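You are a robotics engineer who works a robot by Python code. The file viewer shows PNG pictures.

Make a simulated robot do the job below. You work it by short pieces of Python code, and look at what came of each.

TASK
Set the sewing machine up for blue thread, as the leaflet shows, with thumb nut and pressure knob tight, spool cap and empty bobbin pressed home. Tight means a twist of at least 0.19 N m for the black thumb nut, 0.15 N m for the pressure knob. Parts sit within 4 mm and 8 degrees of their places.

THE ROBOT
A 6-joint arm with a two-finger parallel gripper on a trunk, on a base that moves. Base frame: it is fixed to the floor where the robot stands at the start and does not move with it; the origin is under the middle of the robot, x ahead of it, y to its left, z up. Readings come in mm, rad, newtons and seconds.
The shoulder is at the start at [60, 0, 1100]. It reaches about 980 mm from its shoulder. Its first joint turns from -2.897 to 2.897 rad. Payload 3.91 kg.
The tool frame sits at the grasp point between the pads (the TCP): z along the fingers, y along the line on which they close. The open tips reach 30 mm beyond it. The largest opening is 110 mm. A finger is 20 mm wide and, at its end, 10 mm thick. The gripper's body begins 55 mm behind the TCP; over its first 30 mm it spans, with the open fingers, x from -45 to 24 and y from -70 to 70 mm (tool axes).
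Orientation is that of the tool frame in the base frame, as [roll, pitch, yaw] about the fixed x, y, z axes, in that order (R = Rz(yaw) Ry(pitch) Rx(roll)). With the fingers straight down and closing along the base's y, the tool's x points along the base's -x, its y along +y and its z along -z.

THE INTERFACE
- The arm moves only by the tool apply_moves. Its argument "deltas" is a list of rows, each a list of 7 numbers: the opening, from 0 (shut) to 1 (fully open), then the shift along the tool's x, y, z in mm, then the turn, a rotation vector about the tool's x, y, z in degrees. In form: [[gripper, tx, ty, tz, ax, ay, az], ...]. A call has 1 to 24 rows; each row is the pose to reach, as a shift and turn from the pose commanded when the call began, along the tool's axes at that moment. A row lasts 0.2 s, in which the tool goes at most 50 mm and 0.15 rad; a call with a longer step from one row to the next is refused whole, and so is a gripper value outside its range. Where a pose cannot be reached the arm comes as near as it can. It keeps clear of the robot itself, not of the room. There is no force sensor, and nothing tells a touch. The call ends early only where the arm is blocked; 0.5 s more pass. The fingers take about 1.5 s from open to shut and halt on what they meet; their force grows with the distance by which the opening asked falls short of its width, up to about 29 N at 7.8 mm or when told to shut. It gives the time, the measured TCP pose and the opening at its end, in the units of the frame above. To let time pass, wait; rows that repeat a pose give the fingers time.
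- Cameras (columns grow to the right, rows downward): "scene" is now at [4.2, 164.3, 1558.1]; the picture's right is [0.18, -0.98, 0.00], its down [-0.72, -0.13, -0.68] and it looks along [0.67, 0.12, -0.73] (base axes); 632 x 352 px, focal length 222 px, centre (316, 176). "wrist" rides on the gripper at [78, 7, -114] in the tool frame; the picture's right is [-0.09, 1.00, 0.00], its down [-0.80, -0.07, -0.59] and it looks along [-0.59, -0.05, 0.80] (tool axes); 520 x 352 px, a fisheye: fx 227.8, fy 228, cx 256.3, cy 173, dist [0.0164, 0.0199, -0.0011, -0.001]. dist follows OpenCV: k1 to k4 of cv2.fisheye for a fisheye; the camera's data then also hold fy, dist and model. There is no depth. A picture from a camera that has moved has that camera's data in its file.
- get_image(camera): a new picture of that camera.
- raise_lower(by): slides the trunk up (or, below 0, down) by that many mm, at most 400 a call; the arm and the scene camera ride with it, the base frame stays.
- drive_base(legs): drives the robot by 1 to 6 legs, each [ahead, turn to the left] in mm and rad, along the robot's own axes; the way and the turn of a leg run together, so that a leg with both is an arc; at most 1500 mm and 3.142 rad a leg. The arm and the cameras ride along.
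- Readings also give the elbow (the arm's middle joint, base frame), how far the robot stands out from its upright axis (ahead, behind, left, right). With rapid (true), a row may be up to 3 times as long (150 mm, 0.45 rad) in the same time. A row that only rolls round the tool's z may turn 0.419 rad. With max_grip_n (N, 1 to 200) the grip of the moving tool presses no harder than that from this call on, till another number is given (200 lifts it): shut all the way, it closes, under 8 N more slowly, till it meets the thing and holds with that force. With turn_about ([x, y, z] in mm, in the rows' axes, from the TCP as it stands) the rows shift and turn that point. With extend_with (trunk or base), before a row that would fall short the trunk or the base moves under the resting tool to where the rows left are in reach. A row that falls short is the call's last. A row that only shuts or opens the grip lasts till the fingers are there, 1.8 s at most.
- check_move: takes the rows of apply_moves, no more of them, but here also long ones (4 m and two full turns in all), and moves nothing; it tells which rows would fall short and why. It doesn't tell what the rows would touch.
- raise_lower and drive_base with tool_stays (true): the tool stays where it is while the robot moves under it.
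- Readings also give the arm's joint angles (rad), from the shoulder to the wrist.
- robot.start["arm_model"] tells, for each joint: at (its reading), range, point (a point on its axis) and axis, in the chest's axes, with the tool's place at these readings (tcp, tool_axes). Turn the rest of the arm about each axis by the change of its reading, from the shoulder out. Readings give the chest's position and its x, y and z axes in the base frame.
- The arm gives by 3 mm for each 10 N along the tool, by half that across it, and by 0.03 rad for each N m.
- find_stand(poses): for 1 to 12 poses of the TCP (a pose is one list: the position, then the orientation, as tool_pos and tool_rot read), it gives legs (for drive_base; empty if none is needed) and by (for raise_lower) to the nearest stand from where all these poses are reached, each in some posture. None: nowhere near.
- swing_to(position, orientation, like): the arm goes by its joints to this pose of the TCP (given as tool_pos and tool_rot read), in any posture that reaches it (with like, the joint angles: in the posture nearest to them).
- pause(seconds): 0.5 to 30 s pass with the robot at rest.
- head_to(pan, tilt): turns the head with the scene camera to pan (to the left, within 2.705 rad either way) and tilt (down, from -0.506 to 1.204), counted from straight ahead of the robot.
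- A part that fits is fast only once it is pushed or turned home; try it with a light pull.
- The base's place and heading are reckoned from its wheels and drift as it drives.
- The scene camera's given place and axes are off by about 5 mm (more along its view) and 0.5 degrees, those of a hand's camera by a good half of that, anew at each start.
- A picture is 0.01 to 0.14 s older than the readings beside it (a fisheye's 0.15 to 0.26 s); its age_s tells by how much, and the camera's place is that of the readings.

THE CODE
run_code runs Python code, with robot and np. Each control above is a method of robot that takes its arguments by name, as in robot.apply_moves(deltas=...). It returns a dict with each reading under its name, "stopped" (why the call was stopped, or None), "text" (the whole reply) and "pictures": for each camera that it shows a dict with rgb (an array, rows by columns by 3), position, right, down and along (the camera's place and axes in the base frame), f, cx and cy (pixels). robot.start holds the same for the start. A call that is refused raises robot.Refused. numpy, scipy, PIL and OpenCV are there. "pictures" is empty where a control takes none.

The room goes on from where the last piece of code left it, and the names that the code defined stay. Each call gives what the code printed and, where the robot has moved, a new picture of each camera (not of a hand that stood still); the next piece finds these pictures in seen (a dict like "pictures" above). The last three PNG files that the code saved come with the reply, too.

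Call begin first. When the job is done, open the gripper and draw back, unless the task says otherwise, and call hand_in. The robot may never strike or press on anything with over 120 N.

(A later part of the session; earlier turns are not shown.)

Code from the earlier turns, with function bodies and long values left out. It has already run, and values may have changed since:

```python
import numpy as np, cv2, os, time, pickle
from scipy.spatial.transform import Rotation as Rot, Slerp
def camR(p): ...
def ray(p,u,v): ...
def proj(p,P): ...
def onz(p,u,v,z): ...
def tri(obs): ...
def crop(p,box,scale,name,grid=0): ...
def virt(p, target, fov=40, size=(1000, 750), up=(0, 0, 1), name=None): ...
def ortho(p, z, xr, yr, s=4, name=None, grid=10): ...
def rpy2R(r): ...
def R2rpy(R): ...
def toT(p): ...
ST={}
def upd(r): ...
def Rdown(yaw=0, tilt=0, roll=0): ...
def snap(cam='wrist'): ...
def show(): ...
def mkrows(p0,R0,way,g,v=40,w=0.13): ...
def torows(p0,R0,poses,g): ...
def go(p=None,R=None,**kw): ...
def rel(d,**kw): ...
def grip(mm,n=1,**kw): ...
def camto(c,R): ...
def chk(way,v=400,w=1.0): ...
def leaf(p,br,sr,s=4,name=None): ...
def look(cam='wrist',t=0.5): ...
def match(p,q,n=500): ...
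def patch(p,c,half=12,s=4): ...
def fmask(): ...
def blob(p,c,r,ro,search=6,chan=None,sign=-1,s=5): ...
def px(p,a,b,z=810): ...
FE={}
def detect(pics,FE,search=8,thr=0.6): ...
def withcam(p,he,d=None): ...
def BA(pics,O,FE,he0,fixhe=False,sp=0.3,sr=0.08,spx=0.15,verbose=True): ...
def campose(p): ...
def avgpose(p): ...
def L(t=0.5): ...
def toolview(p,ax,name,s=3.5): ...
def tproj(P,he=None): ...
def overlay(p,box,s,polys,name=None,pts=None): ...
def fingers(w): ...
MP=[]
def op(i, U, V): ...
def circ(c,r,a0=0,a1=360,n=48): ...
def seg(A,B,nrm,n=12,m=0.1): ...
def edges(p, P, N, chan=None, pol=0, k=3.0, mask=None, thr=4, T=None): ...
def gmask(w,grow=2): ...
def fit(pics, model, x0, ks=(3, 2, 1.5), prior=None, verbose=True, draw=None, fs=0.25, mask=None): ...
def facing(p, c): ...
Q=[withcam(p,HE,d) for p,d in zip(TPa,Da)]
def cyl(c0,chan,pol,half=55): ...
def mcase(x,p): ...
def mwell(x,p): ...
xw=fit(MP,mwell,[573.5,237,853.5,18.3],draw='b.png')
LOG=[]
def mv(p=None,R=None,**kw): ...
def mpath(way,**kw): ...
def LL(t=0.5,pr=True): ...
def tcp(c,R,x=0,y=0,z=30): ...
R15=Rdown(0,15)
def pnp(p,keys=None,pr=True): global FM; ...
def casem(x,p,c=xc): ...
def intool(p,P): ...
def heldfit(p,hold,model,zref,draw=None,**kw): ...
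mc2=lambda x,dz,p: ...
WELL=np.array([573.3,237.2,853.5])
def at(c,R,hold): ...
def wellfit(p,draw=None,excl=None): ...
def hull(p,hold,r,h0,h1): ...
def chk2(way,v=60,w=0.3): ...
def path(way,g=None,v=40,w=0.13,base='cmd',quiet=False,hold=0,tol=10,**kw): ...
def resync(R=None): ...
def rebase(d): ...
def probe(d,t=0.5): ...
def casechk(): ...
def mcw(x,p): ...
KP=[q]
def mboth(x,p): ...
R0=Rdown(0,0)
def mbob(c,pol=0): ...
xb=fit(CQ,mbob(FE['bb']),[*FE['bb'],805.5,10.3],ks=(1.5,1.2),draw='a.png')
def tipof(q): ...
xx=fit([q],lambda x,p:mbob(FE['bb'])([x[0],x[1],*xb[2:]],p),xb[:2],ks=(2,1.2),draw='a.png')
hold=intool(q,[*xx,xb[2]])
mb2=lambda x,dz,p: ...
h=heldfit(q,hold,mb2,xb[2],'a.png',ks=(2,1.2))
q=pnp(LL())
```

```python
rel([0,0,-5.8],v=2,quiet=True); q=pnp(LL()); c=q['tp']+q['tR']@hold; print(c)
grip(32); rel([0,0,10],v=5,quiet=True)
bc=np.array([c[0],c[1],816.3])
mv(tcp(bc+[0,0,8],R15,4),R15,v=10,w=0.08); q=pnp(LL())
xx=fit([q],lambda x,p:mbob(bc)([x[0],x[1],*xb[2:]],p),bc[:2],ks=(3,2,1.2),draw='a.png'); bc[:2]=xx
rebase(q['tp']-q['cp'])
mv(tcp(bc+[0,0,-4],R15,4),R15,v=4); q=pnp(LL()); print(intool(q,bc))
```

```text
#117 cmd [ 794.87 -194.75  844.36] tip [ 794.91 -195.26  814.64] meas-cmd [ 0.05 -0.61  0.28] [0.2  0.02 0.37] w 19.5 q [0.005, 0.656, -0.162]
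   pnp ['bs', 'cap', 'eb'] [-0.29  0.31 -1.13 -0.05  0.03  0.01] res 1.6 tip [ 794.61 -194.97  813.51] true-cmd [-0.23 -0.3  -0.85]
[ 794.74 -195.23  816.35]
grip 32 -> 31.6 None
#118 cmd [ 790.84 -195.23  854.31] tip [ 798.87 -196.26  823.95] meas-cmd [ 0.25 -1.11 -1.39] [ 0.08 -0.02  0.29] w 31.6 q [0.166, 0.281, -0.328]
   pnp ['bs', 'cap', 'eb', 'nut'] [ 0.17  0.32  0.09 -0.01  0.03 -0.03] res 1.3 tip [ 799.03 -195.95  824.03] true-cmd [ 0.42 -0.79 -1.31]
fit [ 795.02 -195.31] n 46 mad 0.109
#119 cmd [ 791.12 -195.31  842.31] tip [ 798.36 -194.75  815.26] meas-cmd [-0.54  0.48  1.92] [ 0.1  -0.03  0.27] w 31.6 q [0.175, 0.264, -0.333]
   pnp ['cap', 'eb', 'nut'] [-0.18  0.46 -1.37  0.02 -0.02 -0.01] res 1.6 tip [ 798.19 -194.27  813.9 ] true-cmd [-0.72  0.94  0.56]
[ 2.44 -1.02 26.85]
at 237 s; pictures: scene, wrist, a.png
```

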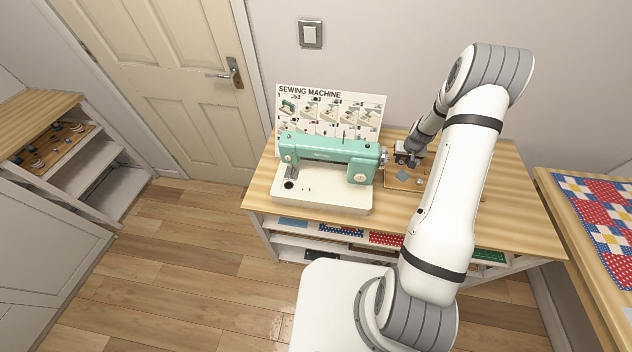

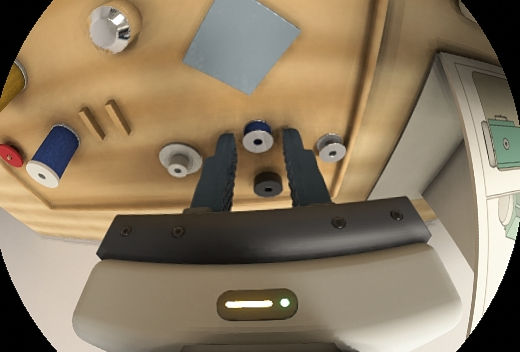

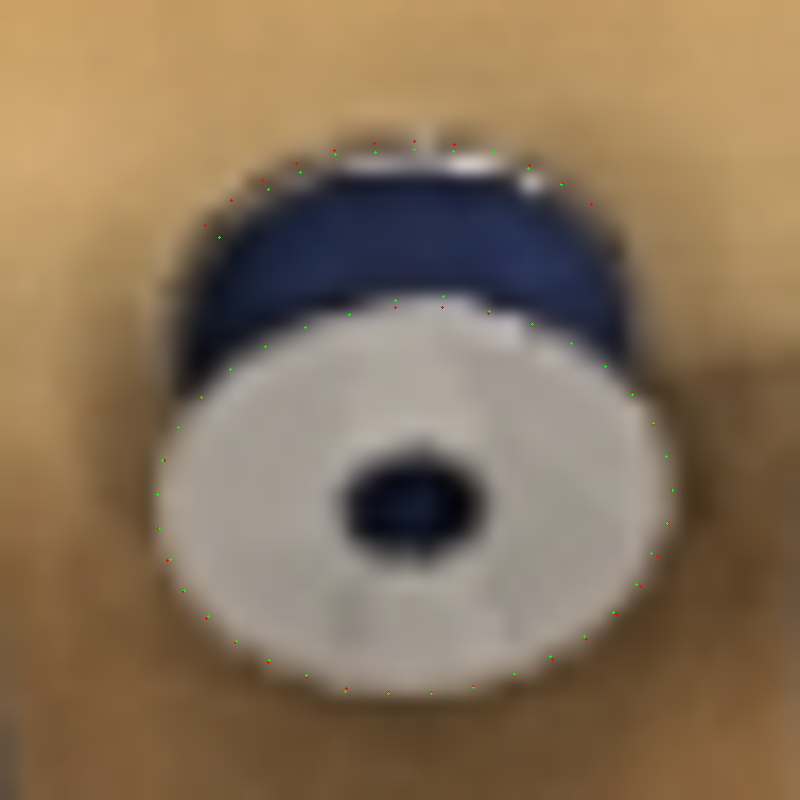

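```python
grip(0,max_grip_n=12); q=pnp(LL())
xx=fit([q],lambda x,p:mbob(bc)([x[0],x[1],*xb[2:]],p),bc[:2],ks=(2,1.2)); hold=intool(q,[*xx,xb[2]]); print(hold)
rel([0,0,15],v=5,quiet=True); q=LL(); h=heldfit(q,hold,mb2,xb[2],ks=(2,1.2))
assert np.linalg.norm(h-hold)<0.7 and q['w']>18
rebase(np.mean([l[1] for l in LOG[-3:]],0))
def tobed(R,end,v=30):
    p=ST['cp']
    mpath([([p[0],p[1],950],ST['cR']),([720,min(p[1],-200),1160],R),([620,100,1160],R),([535,end[1],1130],R),([535,end[1],960],R),(end,R)],v=v)
tobed(R15,at([565,237.6,890],R15,hold))
BORE=np.array([573.1,237.6,852.8])
def bobchk():
    q=LL(); c=q['tp']+q['tR']@hold
    M=gmask(q['w']).copy(); cv2.fillConvexPoly(M,cv2.convexHull(proj(q,hull(q,hold,12,1,-12)).round().astype(np.int32)),1)
    wv=wellfit(q,'a.png',hull(q,hold,12,1,-12)); e=c[:2]-wv-(BORE-WELL)[:2]; print('bobbin',c,'err',e); return q,np.r_[e,0]
q,e=bobchk(); heldfit(q,hold,mb2,xb[2],ks=(2,1.2))
```

```text
grip 0 -> 19.5 None
#120 cmd [ 791.12 -195.31  842.31] tip [ 798.36 -194.92  814.57] meas-cmd [-0.53  0.31  1.23] [ 0.1  -0.01  0.27] w 19.4 q [0.173, 0.264, -0.332]
   pnp ['bs', 'cap', 'eb'] [ 0.06  0.65 -0.92 -0.02  0.02 -0.03] res 1.8 tip [ 798.41 -194.28  813.64] true-cmd [-0.47  0.96  0.31]
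fit [ 795.1 -194.6] n 30 mad 0.149
[ 2.52 -0.3  26.59]
#121 cmd [ 791.12 -195.31  857.31] tip [ 798.89 -196.85  829.91] meas-cmd [ 0.02 -1.61  1.58] [0.05 0.02 0.29] w 19.4 q [0.161, 0.29, -0.321]
fit [ 795.59 -197.07] n 30 mad 0.133
   in tool [ 2.5 -0.2 26.6]
#122 cmd [560.55 237.9  916.34] tip [566.19 238.57 882.91] meas-cmd [-2.11  0.56 -4.45] [0.12 0.02 0.31] w 19.4 q [-0.562, 0.374, 1.37]
fit [572.81 237.5 ] n 40 mad 0.18
bobbin [562.88 238.25 885.55] err [-9.73  0.35]
fit [562.94 238.25] n 19 mad 0.14
   in tool [ 2.46 -0.3  26.61]
at 249 s; pictures: scene, wrist, a.png
```

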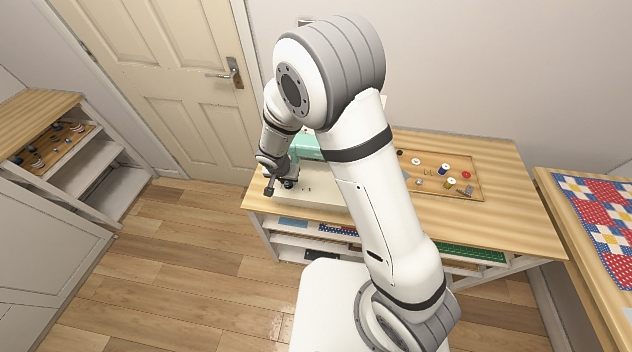

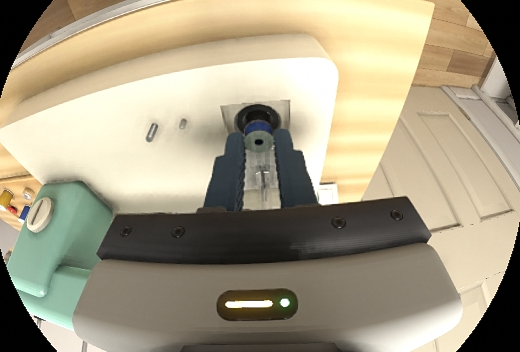

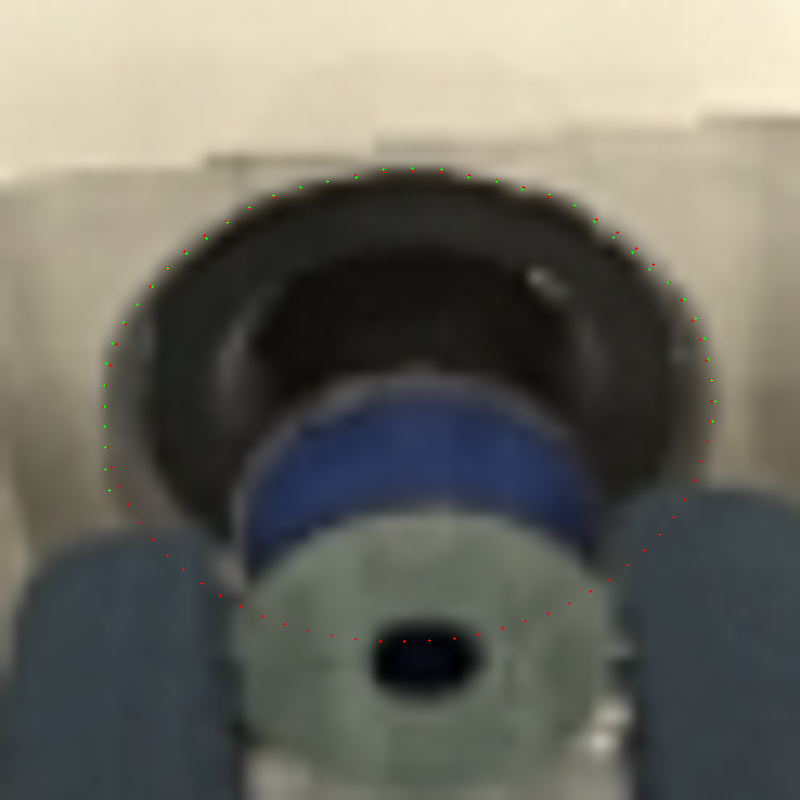

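```python
ST['cR']=Rot.from_rotvec([0.1,0.0,0.28],degrees=True).as_matrix()@ST['cR']
rebase([-1.7,0.4,-3.8])
for z in (874,868):
    mv(at([*BORE[:2],z],R15,hold),R15,v=5); q,e=bobchk()
    rebase(0.7*np.r_[e[:2],(q['tp']-q['cp'])[2]])
mv(at([*BORE[:2],865.5],R15,hold),R15,v=5); q,e=bobchk()
```

```text
#123 cmd [568.65 237.9  900.34] tip [577.53 237.43 873.75] meas-cmd [ 1.18 -0.49  2.41] [ 0.11  0.13 -0.27] w 19.6 q [-0.571, 0.365, 1.37]
fit [573.38 237.25] n 44 mad 0.117
bobbin [574.22 237.14 876.39] err [ 1.04 -0.51]
#124 cmd [568.65 237.9  894.34] tip [575.72 235.77 866.98] meas-cmd [-0.65 -2.14  1.63] [ 0.1   0.09 -0.29] w 19.6 q [-0.599, 0.349, 1.403]
fit [573.76 235.98] n 35 mad 0.157
bobbin [572.41 235.48 869.62] err [-1.15 -0.9 ]
#125 cmd [568.65 237.9  891.84] tip [576.   237.44 863.28] meas-cmd [-0.35 -0.44  0.44] [ 0.03  0.12 -0.31] w 19.6 q [-0.607, 0.344, 1.41]
fit [572.61 237.59] n 33 mad 0.164
bobbin [572.69 237.15 865.93] err [ 0.28 -0.83]
at 253 s; pictures: scene, wrist, a.png
```

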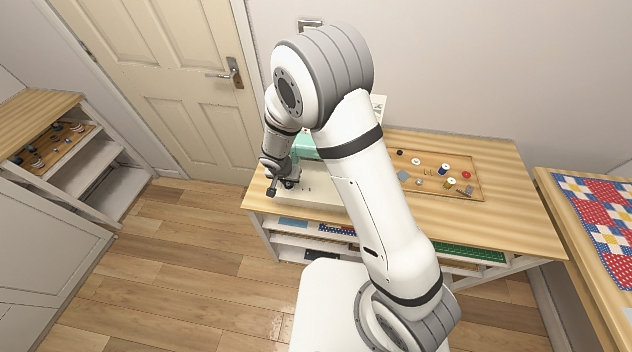

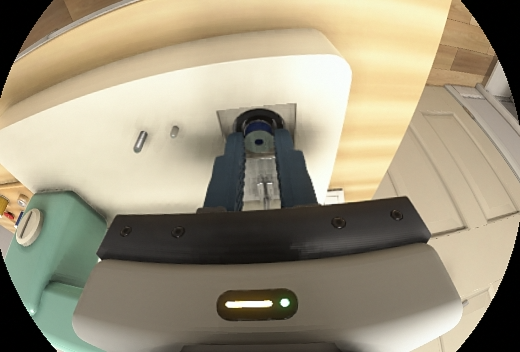

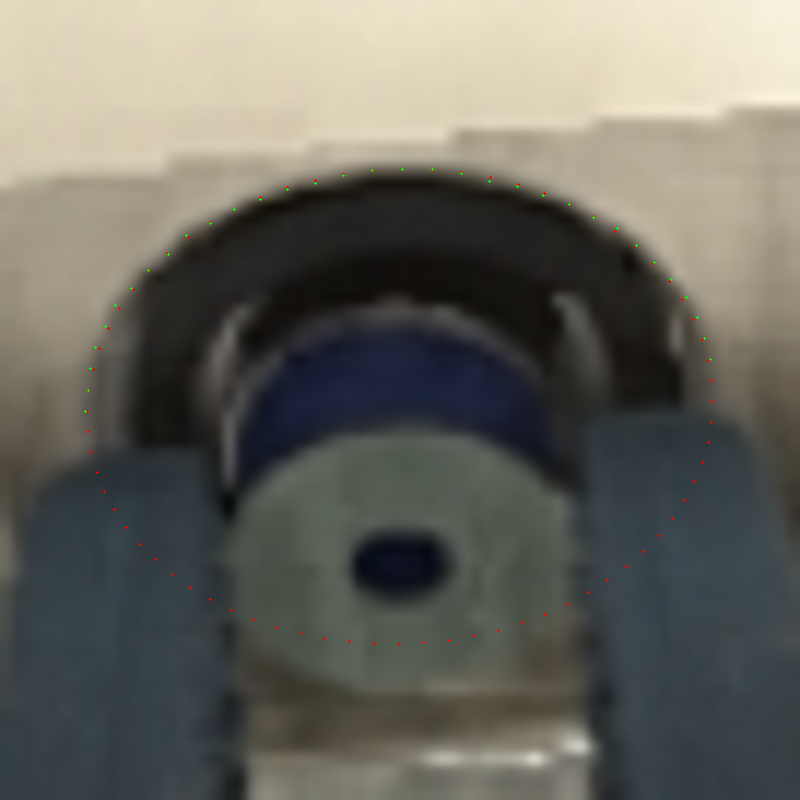

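```python
rel([0,0.5,-6],v=2,quiet=True); q,e=bobchk(); heldfit(q,hold,mb2,xb[2],ks=(2,1.2))
crop(q,(200,90,320,180),9,'b.png')
```

```text
#126 cmd [568.65 238.4  885.84] tip [576.25 239.38 856.64] meas-cmd [-0.12  1.   -0.21] [ 0.05  0.09 -0.27] w 19.6 q [-0.625, 0.337, 1.431]
fit [572.85 237.04] n 27 mad 0.154
bobbin [572.94 239.1  859.28] err [0.29 1.66]
fit [573.21 239.08] n 26 mad 0.201
   in tool [ 2.26 -0.32 26.66]
at 255 s; pictures: scene, wrist, a.png, b.png
```

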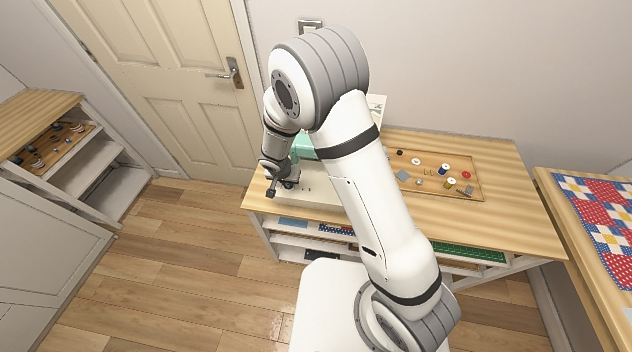

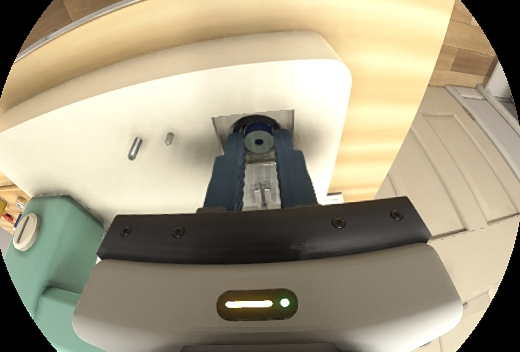

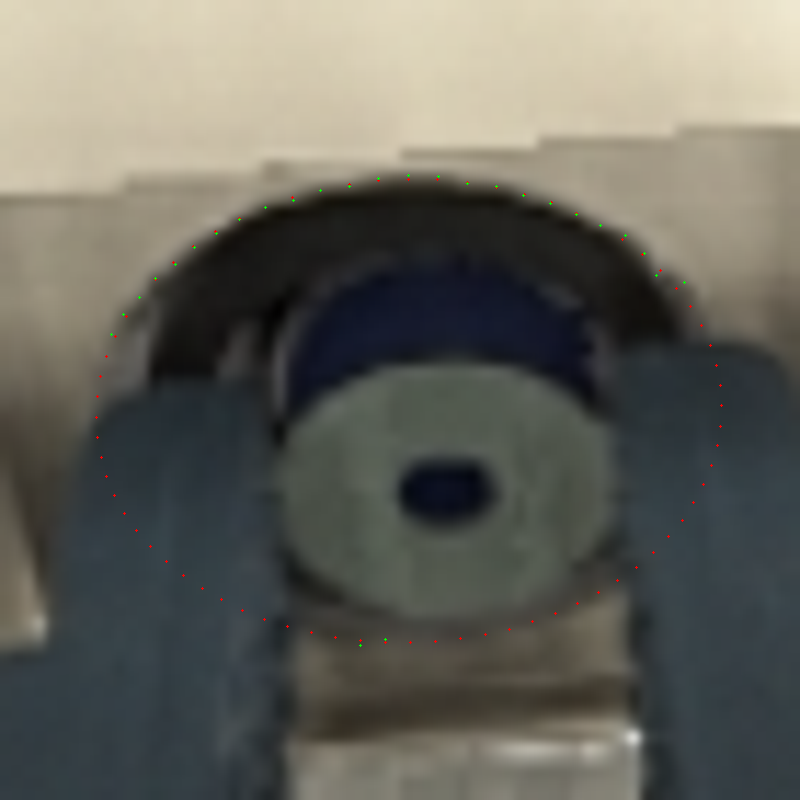

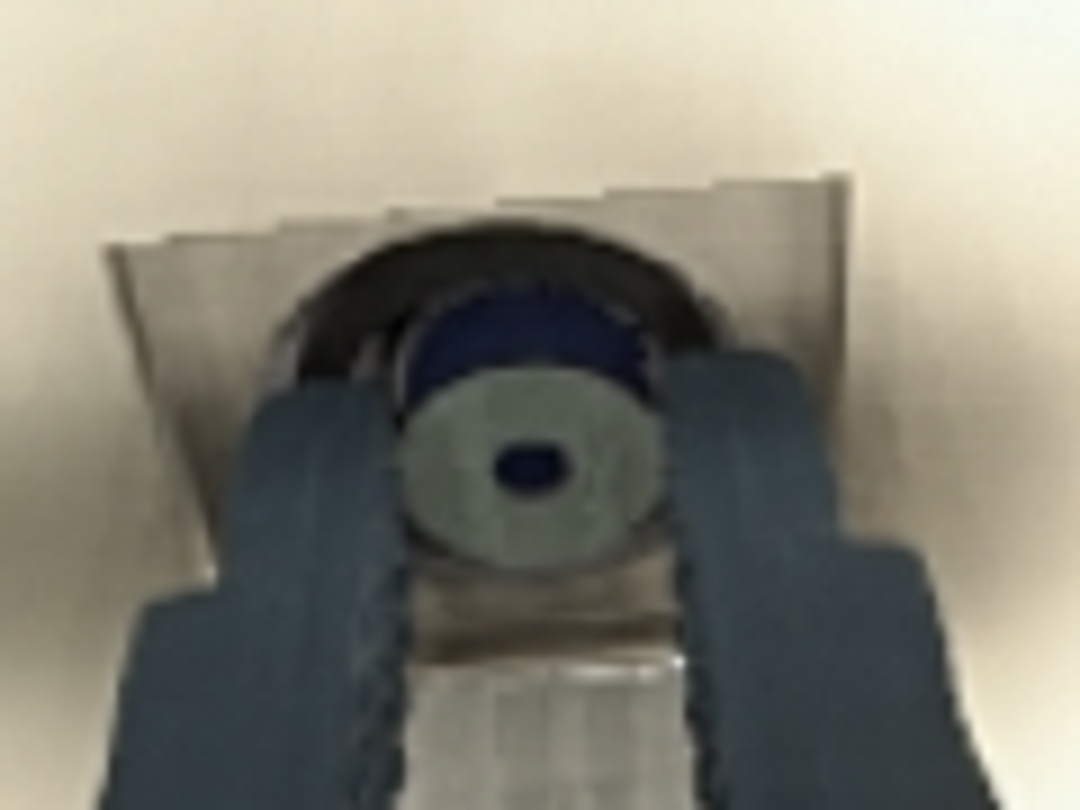

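```python
rel([0,-1.0,0],quiet=True); q,e=bobchk()
grip(25,n=2); q=LL(); crop(q,(200,90,320,180),6,'a.png')
rel([-5,0,25],v=8,quiet=True); grip(62); q=LL(); crop(q,(190,70,330,170),7,'b.png')
ortho(q,852,(545,605),(205,270),12,'c.png',10)
```

```text
#127 cmd [568.65 237.4  885.84] tip [576.86 238.17 858.16] meas-cmd [0.49 0.78 1.31] [ 0.05  0.08 -0.25] w 19.6 q [-0.625, 0.337, 1.429]
fit [573.81 236.84] n 27 mad 0.196
bobbin [573.55 237.88 860.8 ] err [-0.06  0.65]
grip 25 -> 24.6 None
#128 cmd [568.65 237.4  885.84] tip [576.93 238.25 857.9 ] meas-cmd [0.56 0.86 1.05] [ 0.04  0.08 -0.25] w 24.6 q [-0.625, 0.337, 1.429]
grip 62 -> 61.5 None
#129 cmd [563.65 237.4  910.84] tip [571.33 237.18 881.26] meas-cmd [-0.07 -0.21 -0.6 ] [ 0.07  0.03 -0.27] w 61.5 q [-0.56, 0.375, 1.368]
at 260 s; pictures: scene, wrist, a.png, b.png, c.png
```

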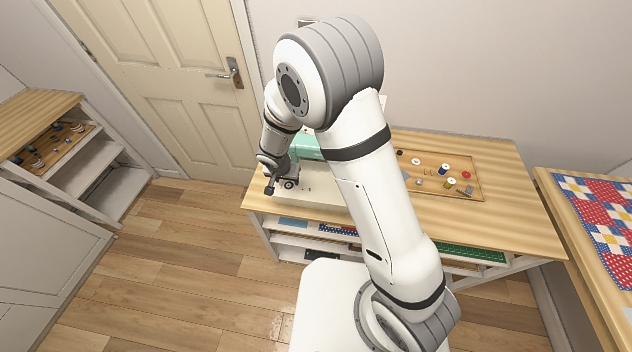

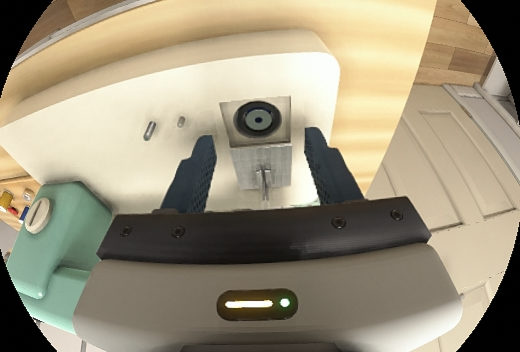

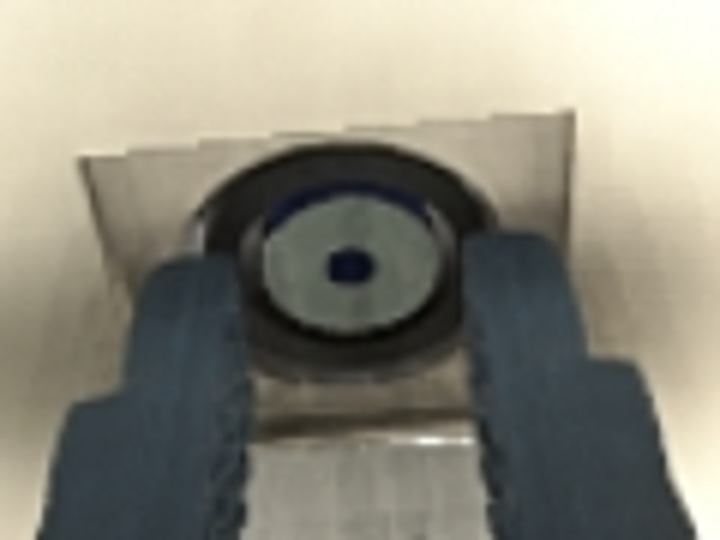

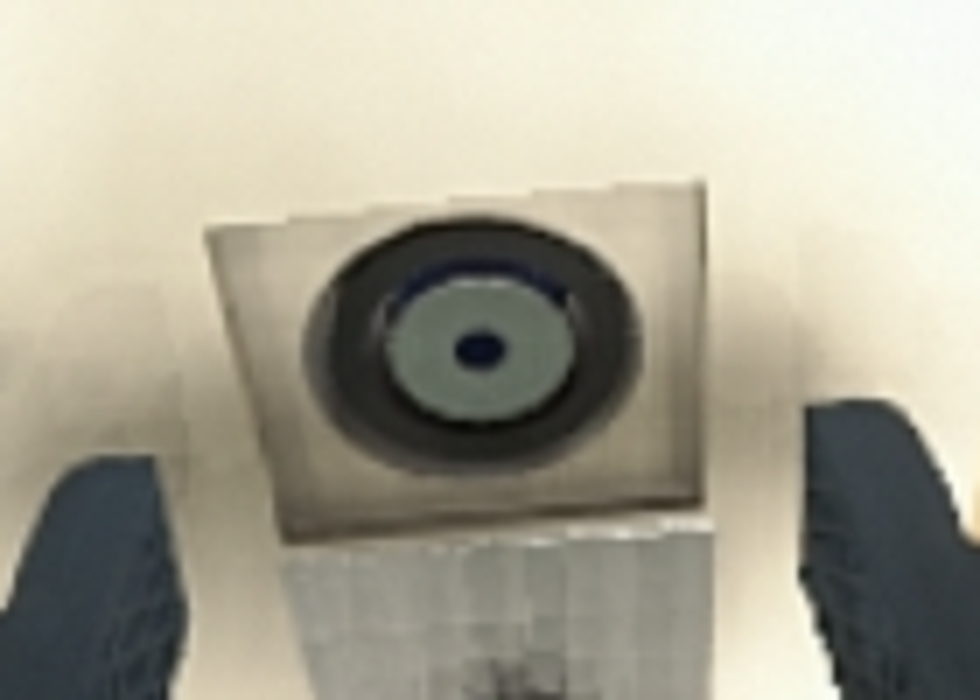

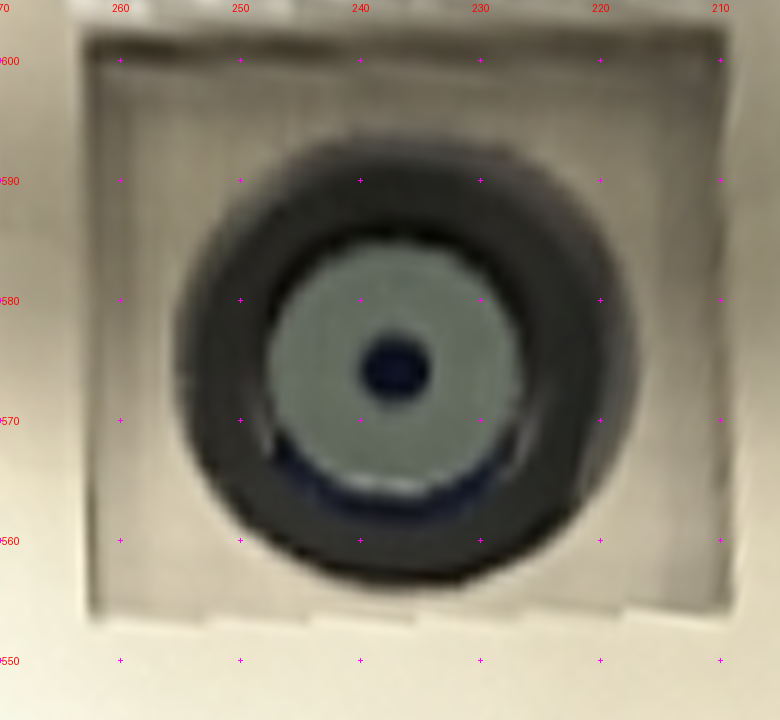

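```python
def rect(c,yaw,la,lb,n=12,m=0.1):
    u=np.array([np.cos(np.radians(yaw)),np.sin(np.radians(yaw)),0]); v=np.array([-u[1],u[0],0]); c=np.asarray(c,float)
    return [seg(c+s*e*l/2-f*k/2,c+s*e*l/2+f*k/2,s*e,n,m) for e,f,l,k in((u,v,la,lb),(v,u,lb,la)) for s in(1,-1)]
BLUE=(-1,0,1)
def mcov(x,p):
    out=[]
    for P,N in rect(x[:3],x[3],x[4],x[5]):
        near=(p['position']-P[6])@N[0]>0
        if not near: out.append((P,N,BLUE,-1))
        else: out.append((P*[1,1,0]+[0,0,x[6]],N,BLUE,-1))
    return out
xv=fit([Q[i] for i in (0,1,2,5,7,10,11)],mcov,[727.5,-198,809,51,45,50,805.5],draw='a.png')
def align(p):
    w_=fit([p],lambda x,p:mwell([x[0],x[1],xw[2],xw[3]],p),WELL[:2],verbose=False); p=dict(p); d=np.r_[WELL[:2]-w_,0]; p['position']=p['position']+d; p['tp']=p['tp']+d; return p
MA=[align(p) for p in MP]+KP+[align(q)]
def mrec(x,p):
    out=[]
    for P,N in rect(x[:3],x[3],x[4],x[5],16):
        out.append((P,N,None,1))
    return out
xr=fit(MA,mrec,[573.3,237.2,857,0.7,47.5,52],ks=(1.5,1.2),draw='b.png')
```

```text
fit [ 729.42 -200.43  808.16   51.98   45.84   50.02  806.21] n 333 mad 0.08
fit [573.34 237.15 857.26   0.77  47.49  51.89] n 690 mad 0.15
at 260 s; pictures: a.png, b.png
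```

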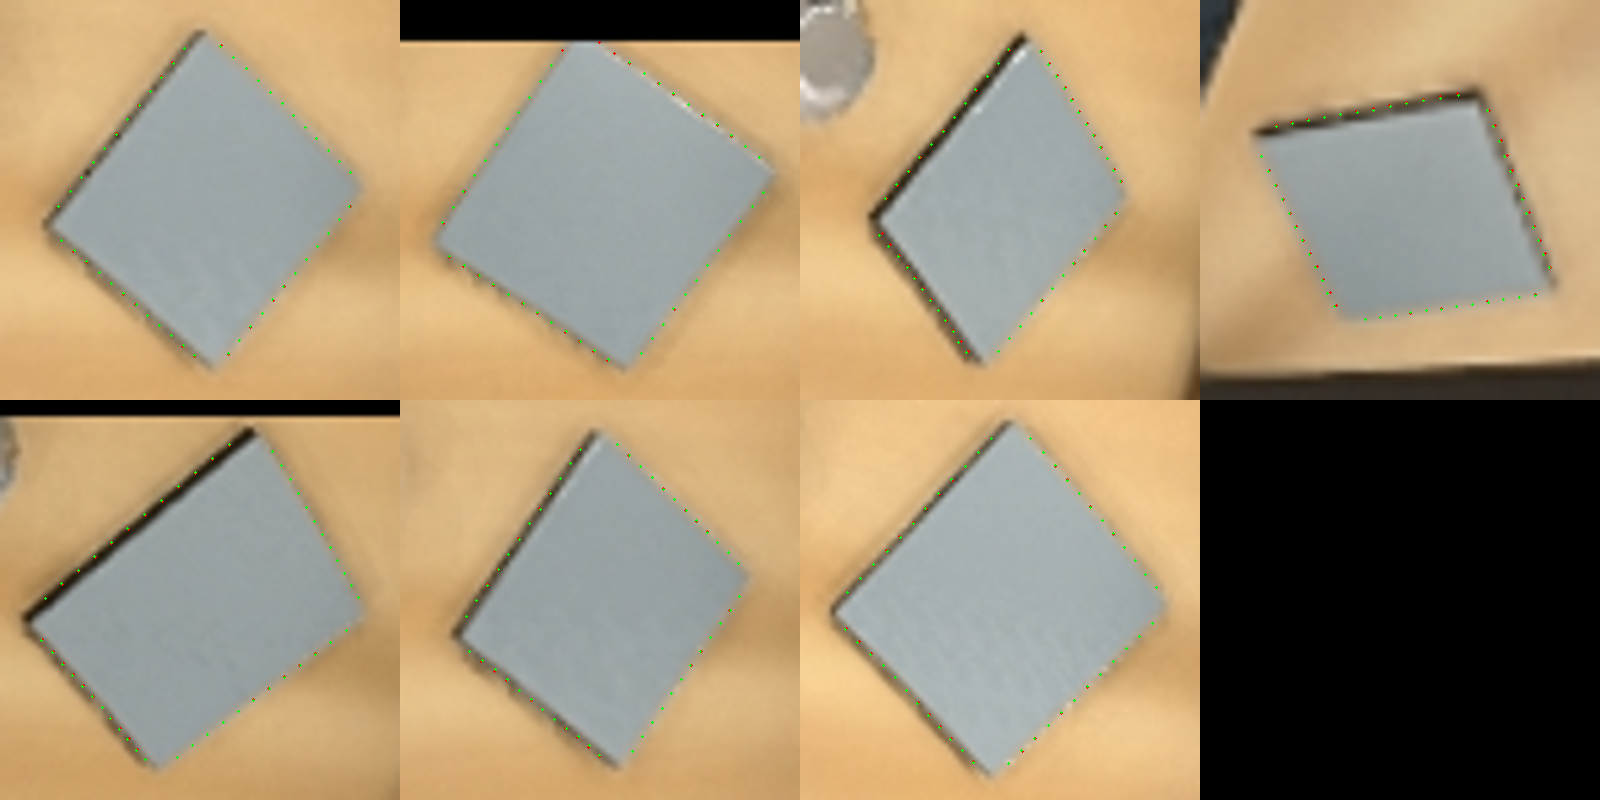

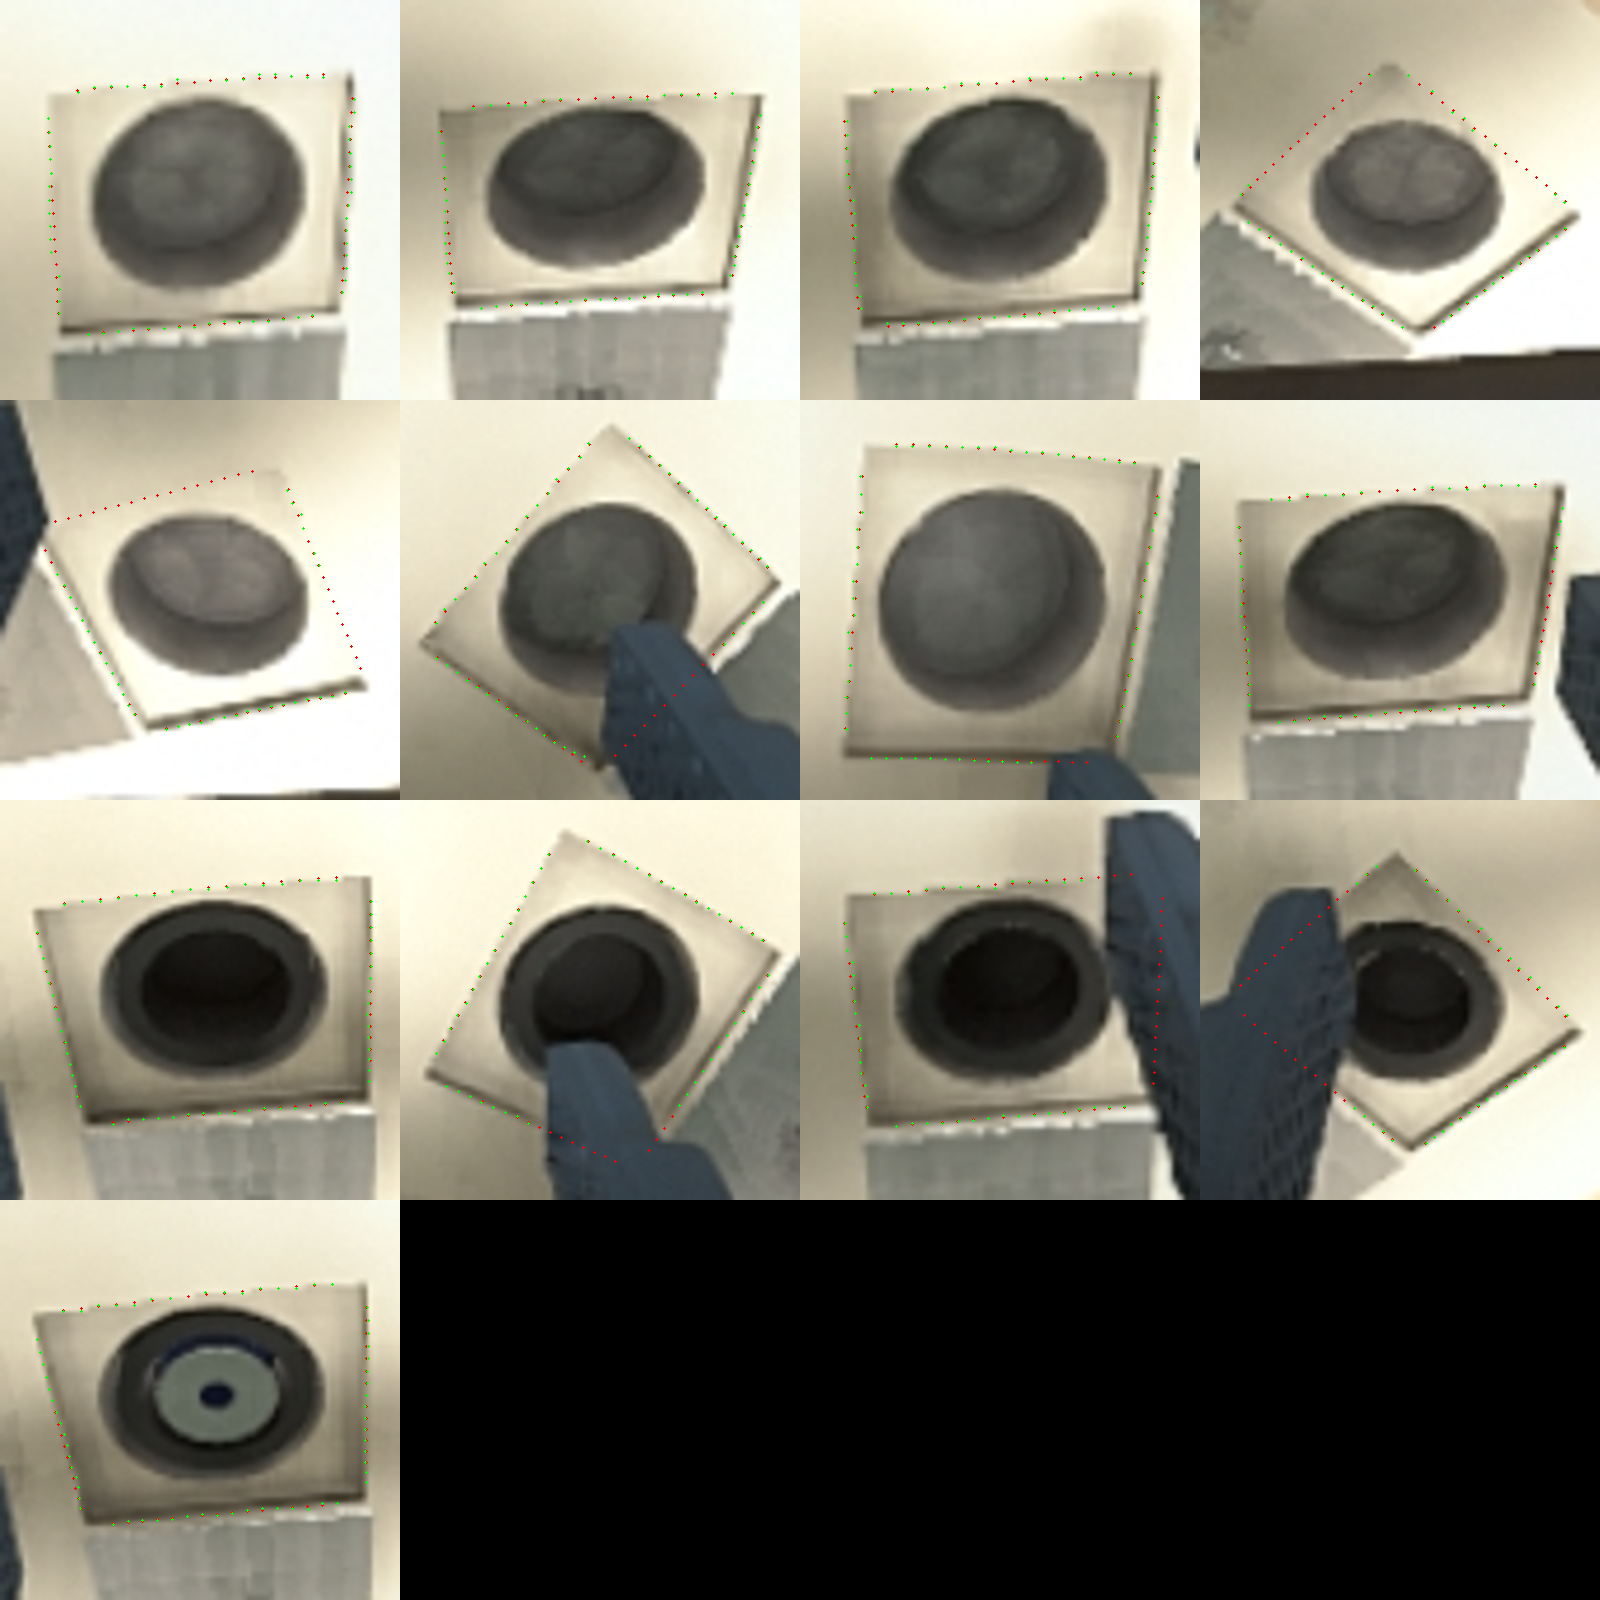

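```python
def totray(R,end,v=40):
    p=ST['cp']; Rc=ST['cR']
    way=[]
    if p[2]<1100 and p[0]<610: way=[([535,p[1],p[2]+20],Rc),([535,p[1],1140],R0)]
    else: way=[([p[0],p[1],1165],Rc)]
    way+=[([630,60,1170],R0),([740,-230,1165],R0),([end[0],end[1],970],R),(end,R)]
    mpath(way,v=v)
TRAYK=['bs','ys','felt','cap','eb','nut','g1','g2']
CY=xv[3]; Rc=Rdown(CY,9); u=np.array([np.cos(np.radians(CY)),np.sin(np.radians(CY)),0])
corner=np.array([xv[0],xv[1],805.8])-21*u
totray(Rc,tcp(corner+[0,0,30],Rc,10)); q=pnp(LL())
covm=lambda x,p:mcov([x[0],x[1],xv[2],x[2],*xv[4:]],p)
print(fit([q],covm,[xv[0],xv[1],CY],draw='a.png'))
rebase(q['tp']-q['cp'])
mv(tcp(corner+[0,0,10],Rc,10),Rc,v=10); q=pnp(LL()); print(fit([q],covm,[xv[0],xv[1],CY])); print('corner',q['tp']+q['tR']@[10,0,30],corner)
```

```text
#130 cmd [ 719.67 -212.89  866.99] tip [ 724.91 -206.67  836.87] meas-cmd [ 2.34  2.53 -0.49] [ 0.    0.01 -0.2 ] w 61.5 q [0.319, 0.469, -1.442]
   pnp ['bs', 'cap'] [-0.72 -0.1   0.47 -0.02  0.01  0.01] res 0.6 tip [ 724.18 -206.78  837.34] true-cmd [ 1.62  2.43 -0.03]
fit [ 729.17 -200.3    51.99] n 48 mad 0.047
[ 729.17 -200.3    51.99]
#131 cmd [ 719.67 -212.89  846.99] tip [ 721.11 -211.54  818.57] meas-cmd [-1.47 -2.31  1.21] [-0.05 -0.   -0.25] w 61.5 q [0.346, 0.435, -1.48]
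   pnp ['bs', 'cap'] [-0.07  0.6  -0.47 -0.01  0.02  0.02] res 0.4 tip [ 721.03 -210.94  818.09] true-cmd [-1.54 -1.71  0.73]
fit [ 729.11 -200.18   52.02] n 48 mad 0.09
[ 729.11 -200.18   52.02]
corner [ 714.92 -218.7   816.54] [ 716.48 -216.98  805.8 ]
at 269 s; pictures: scene, wrist, a.png
```

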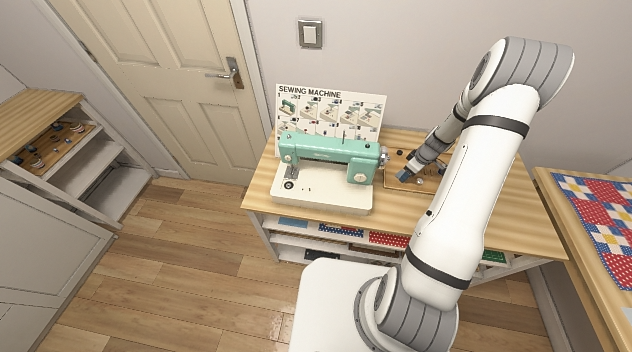

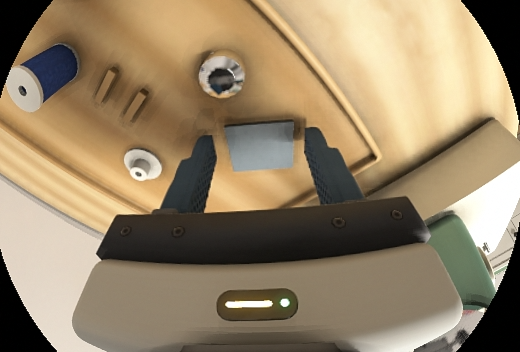

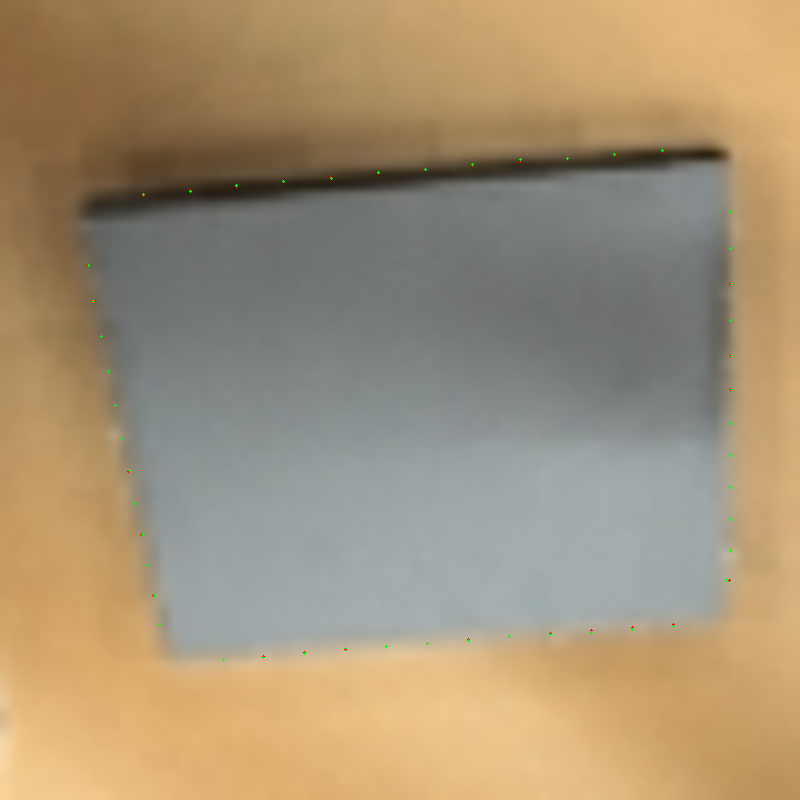

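```python
rebase([-1.3,-1.5,0.5])
def cz(q): return q['tp']+q['tR']@[10,0,30]
for dz in (3,0.8,-0.5):
    mv(tcp(corner+[0,0,dz],Rc,10),Rc,v=3); q=pnp(LL()); print(fit([q],covm,[xv[0],xv[1],CY],verbose=False),'corner',cz(q))
overlay(q,np.array([170,90,350,200]),7,fingers(q['w']),'a.png')
```

```text
#132 cmd [ 719.67 -212.89  839.99] tip [ 722.27 -211.15  811.06] meas-cmd [-0.33 -1.94  0.7 ] [-0.02 -0.05 -0.17] w 61.5 q [0.354, 0.424, -1.489]
   pnp ['bs', 'cap'] [-0.68  0.11 -0.14 -0.01  0.01  0.01] res 0.4 tip [ 721.58 -211.05  810.92] true-cmd [-1.02 -1.83  0.56]
[ 729.02 -200.54   51.98] corner [ 715.47 -218.81  809.36]
#133 cmd [ 719.67 -212.89  837.79] tip [ 722.24 -210.62  808.21] meas-cmd [-0.32 -1.4   0.05] [-0.03  0.02 -0.2 ] w 61.5 q [0.358, 0.421, -1.492]
few [('cap', array([134.71, 181.64]))]
[ 729.3  -200.37   52.07] corner [ 716.13 -218.38  806.66]
#134 cmd [ 719.67 -212.89  836.49] tip [ 721.99 -210.03  807.34] meas-cmd [-0.6  -0.82  0.47] [-0.01 -0.02 -0.2 ] w 61.5 q [0.36, 0.417, -1.494]
few [('cap', array([132.85, 182.69]))]
[ 729.58 -200.25   51.89] corner [ 715.88 -217.79  805.77]
at 272 s; pictures: scene, wrist, a.png
```

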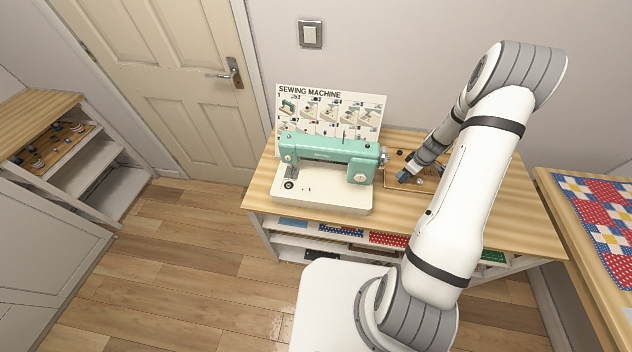

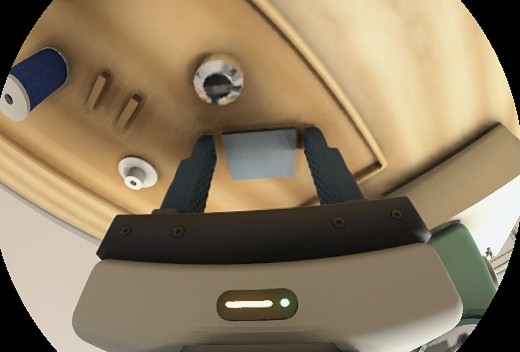

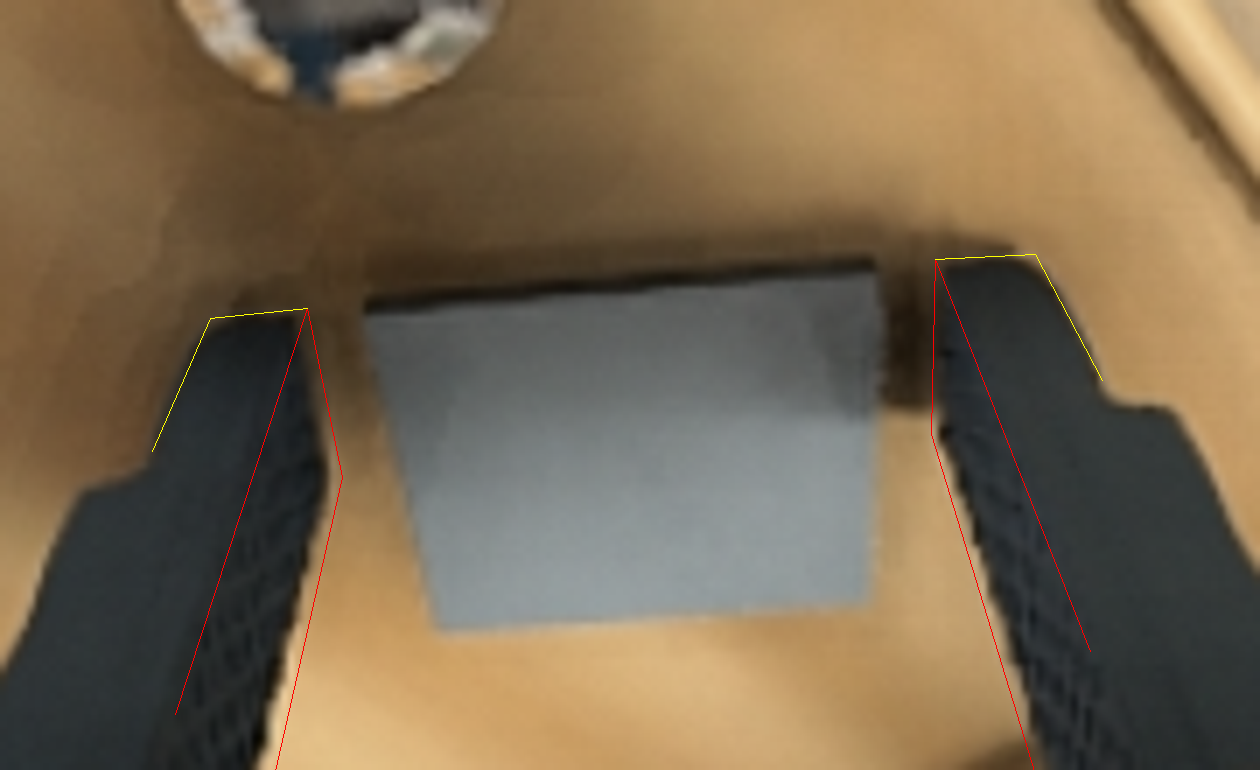

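```python
rel([0.3,0.5,-0.6],quiet=True); q=LL()
cov4=lambda x,p:mcov([x[0],x[1],x[2],x[3],xv[4],xv[5],x[2]+xv[6]-xv[2]],p)
x=fit([q],cov4,xv[:4]); print('corner above floor',cz(q)[2]-(x[2]-3))
grip(0,max_grip_n=14); q=LL(); x=fit([q],cov4,xv[:4],draw='a.png'); print('corner above floor',cz(q)[2]-(x[2]-3)); hold=intool(q,x[:3]); print(hold)
rel([0,0,10],v=3,quiet=True); q=LL(); c=q['tp']+q['tR']@hold; x=fit([q],cov4,[*c,CY],draw='b.png'); print(intool(q,x[:3]))
```

```text
#135 cmd [ 719.97 -212.39  835.89] tip [ 722.25 -210.01  806.94] meas-cmd [-0.64 -1.3   0.67] [-0.01 -0.02 -0.2 ] w 61.5 q [0.36, 0.417, -1.492]
fit [ 729.37 -200.55  808.68   51.8 ] n 48 mad 0.176
corner above floor -0.3098301353043098
grip 0 -> 49.4 None
#136 cmd [ 719.97 -212.39  835.89] tip [ 723.22 -210.22  806.48] meas-cmd [ 0.41 -1.52  0.22] [-0.    0.13 -0.16] w 49.0 q [0.358, 0.421, -1.491]
fit [ 730.15 -201.49  808.95   52.21] n 30 mad 0.089
corner above floor -1.0214448879273732
[-11.39  -0.05  29.29]
#137 cmd [ 719.97 -212.39  845.89] tip [ 722.21 -209.42  816.22] meas-cmd [-0.61 -0.7  -0.04] [-0.04  0.09 -0.18] w 49.0 q [0.347, 0.433, -1.477]
fit [ 730.51 -198.92  816.85   51.03] n 32 mad 0.294
[-13.32  -0.03  31.46]
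at 276 s; pictures: scene, wrist, a.png, b.png
```

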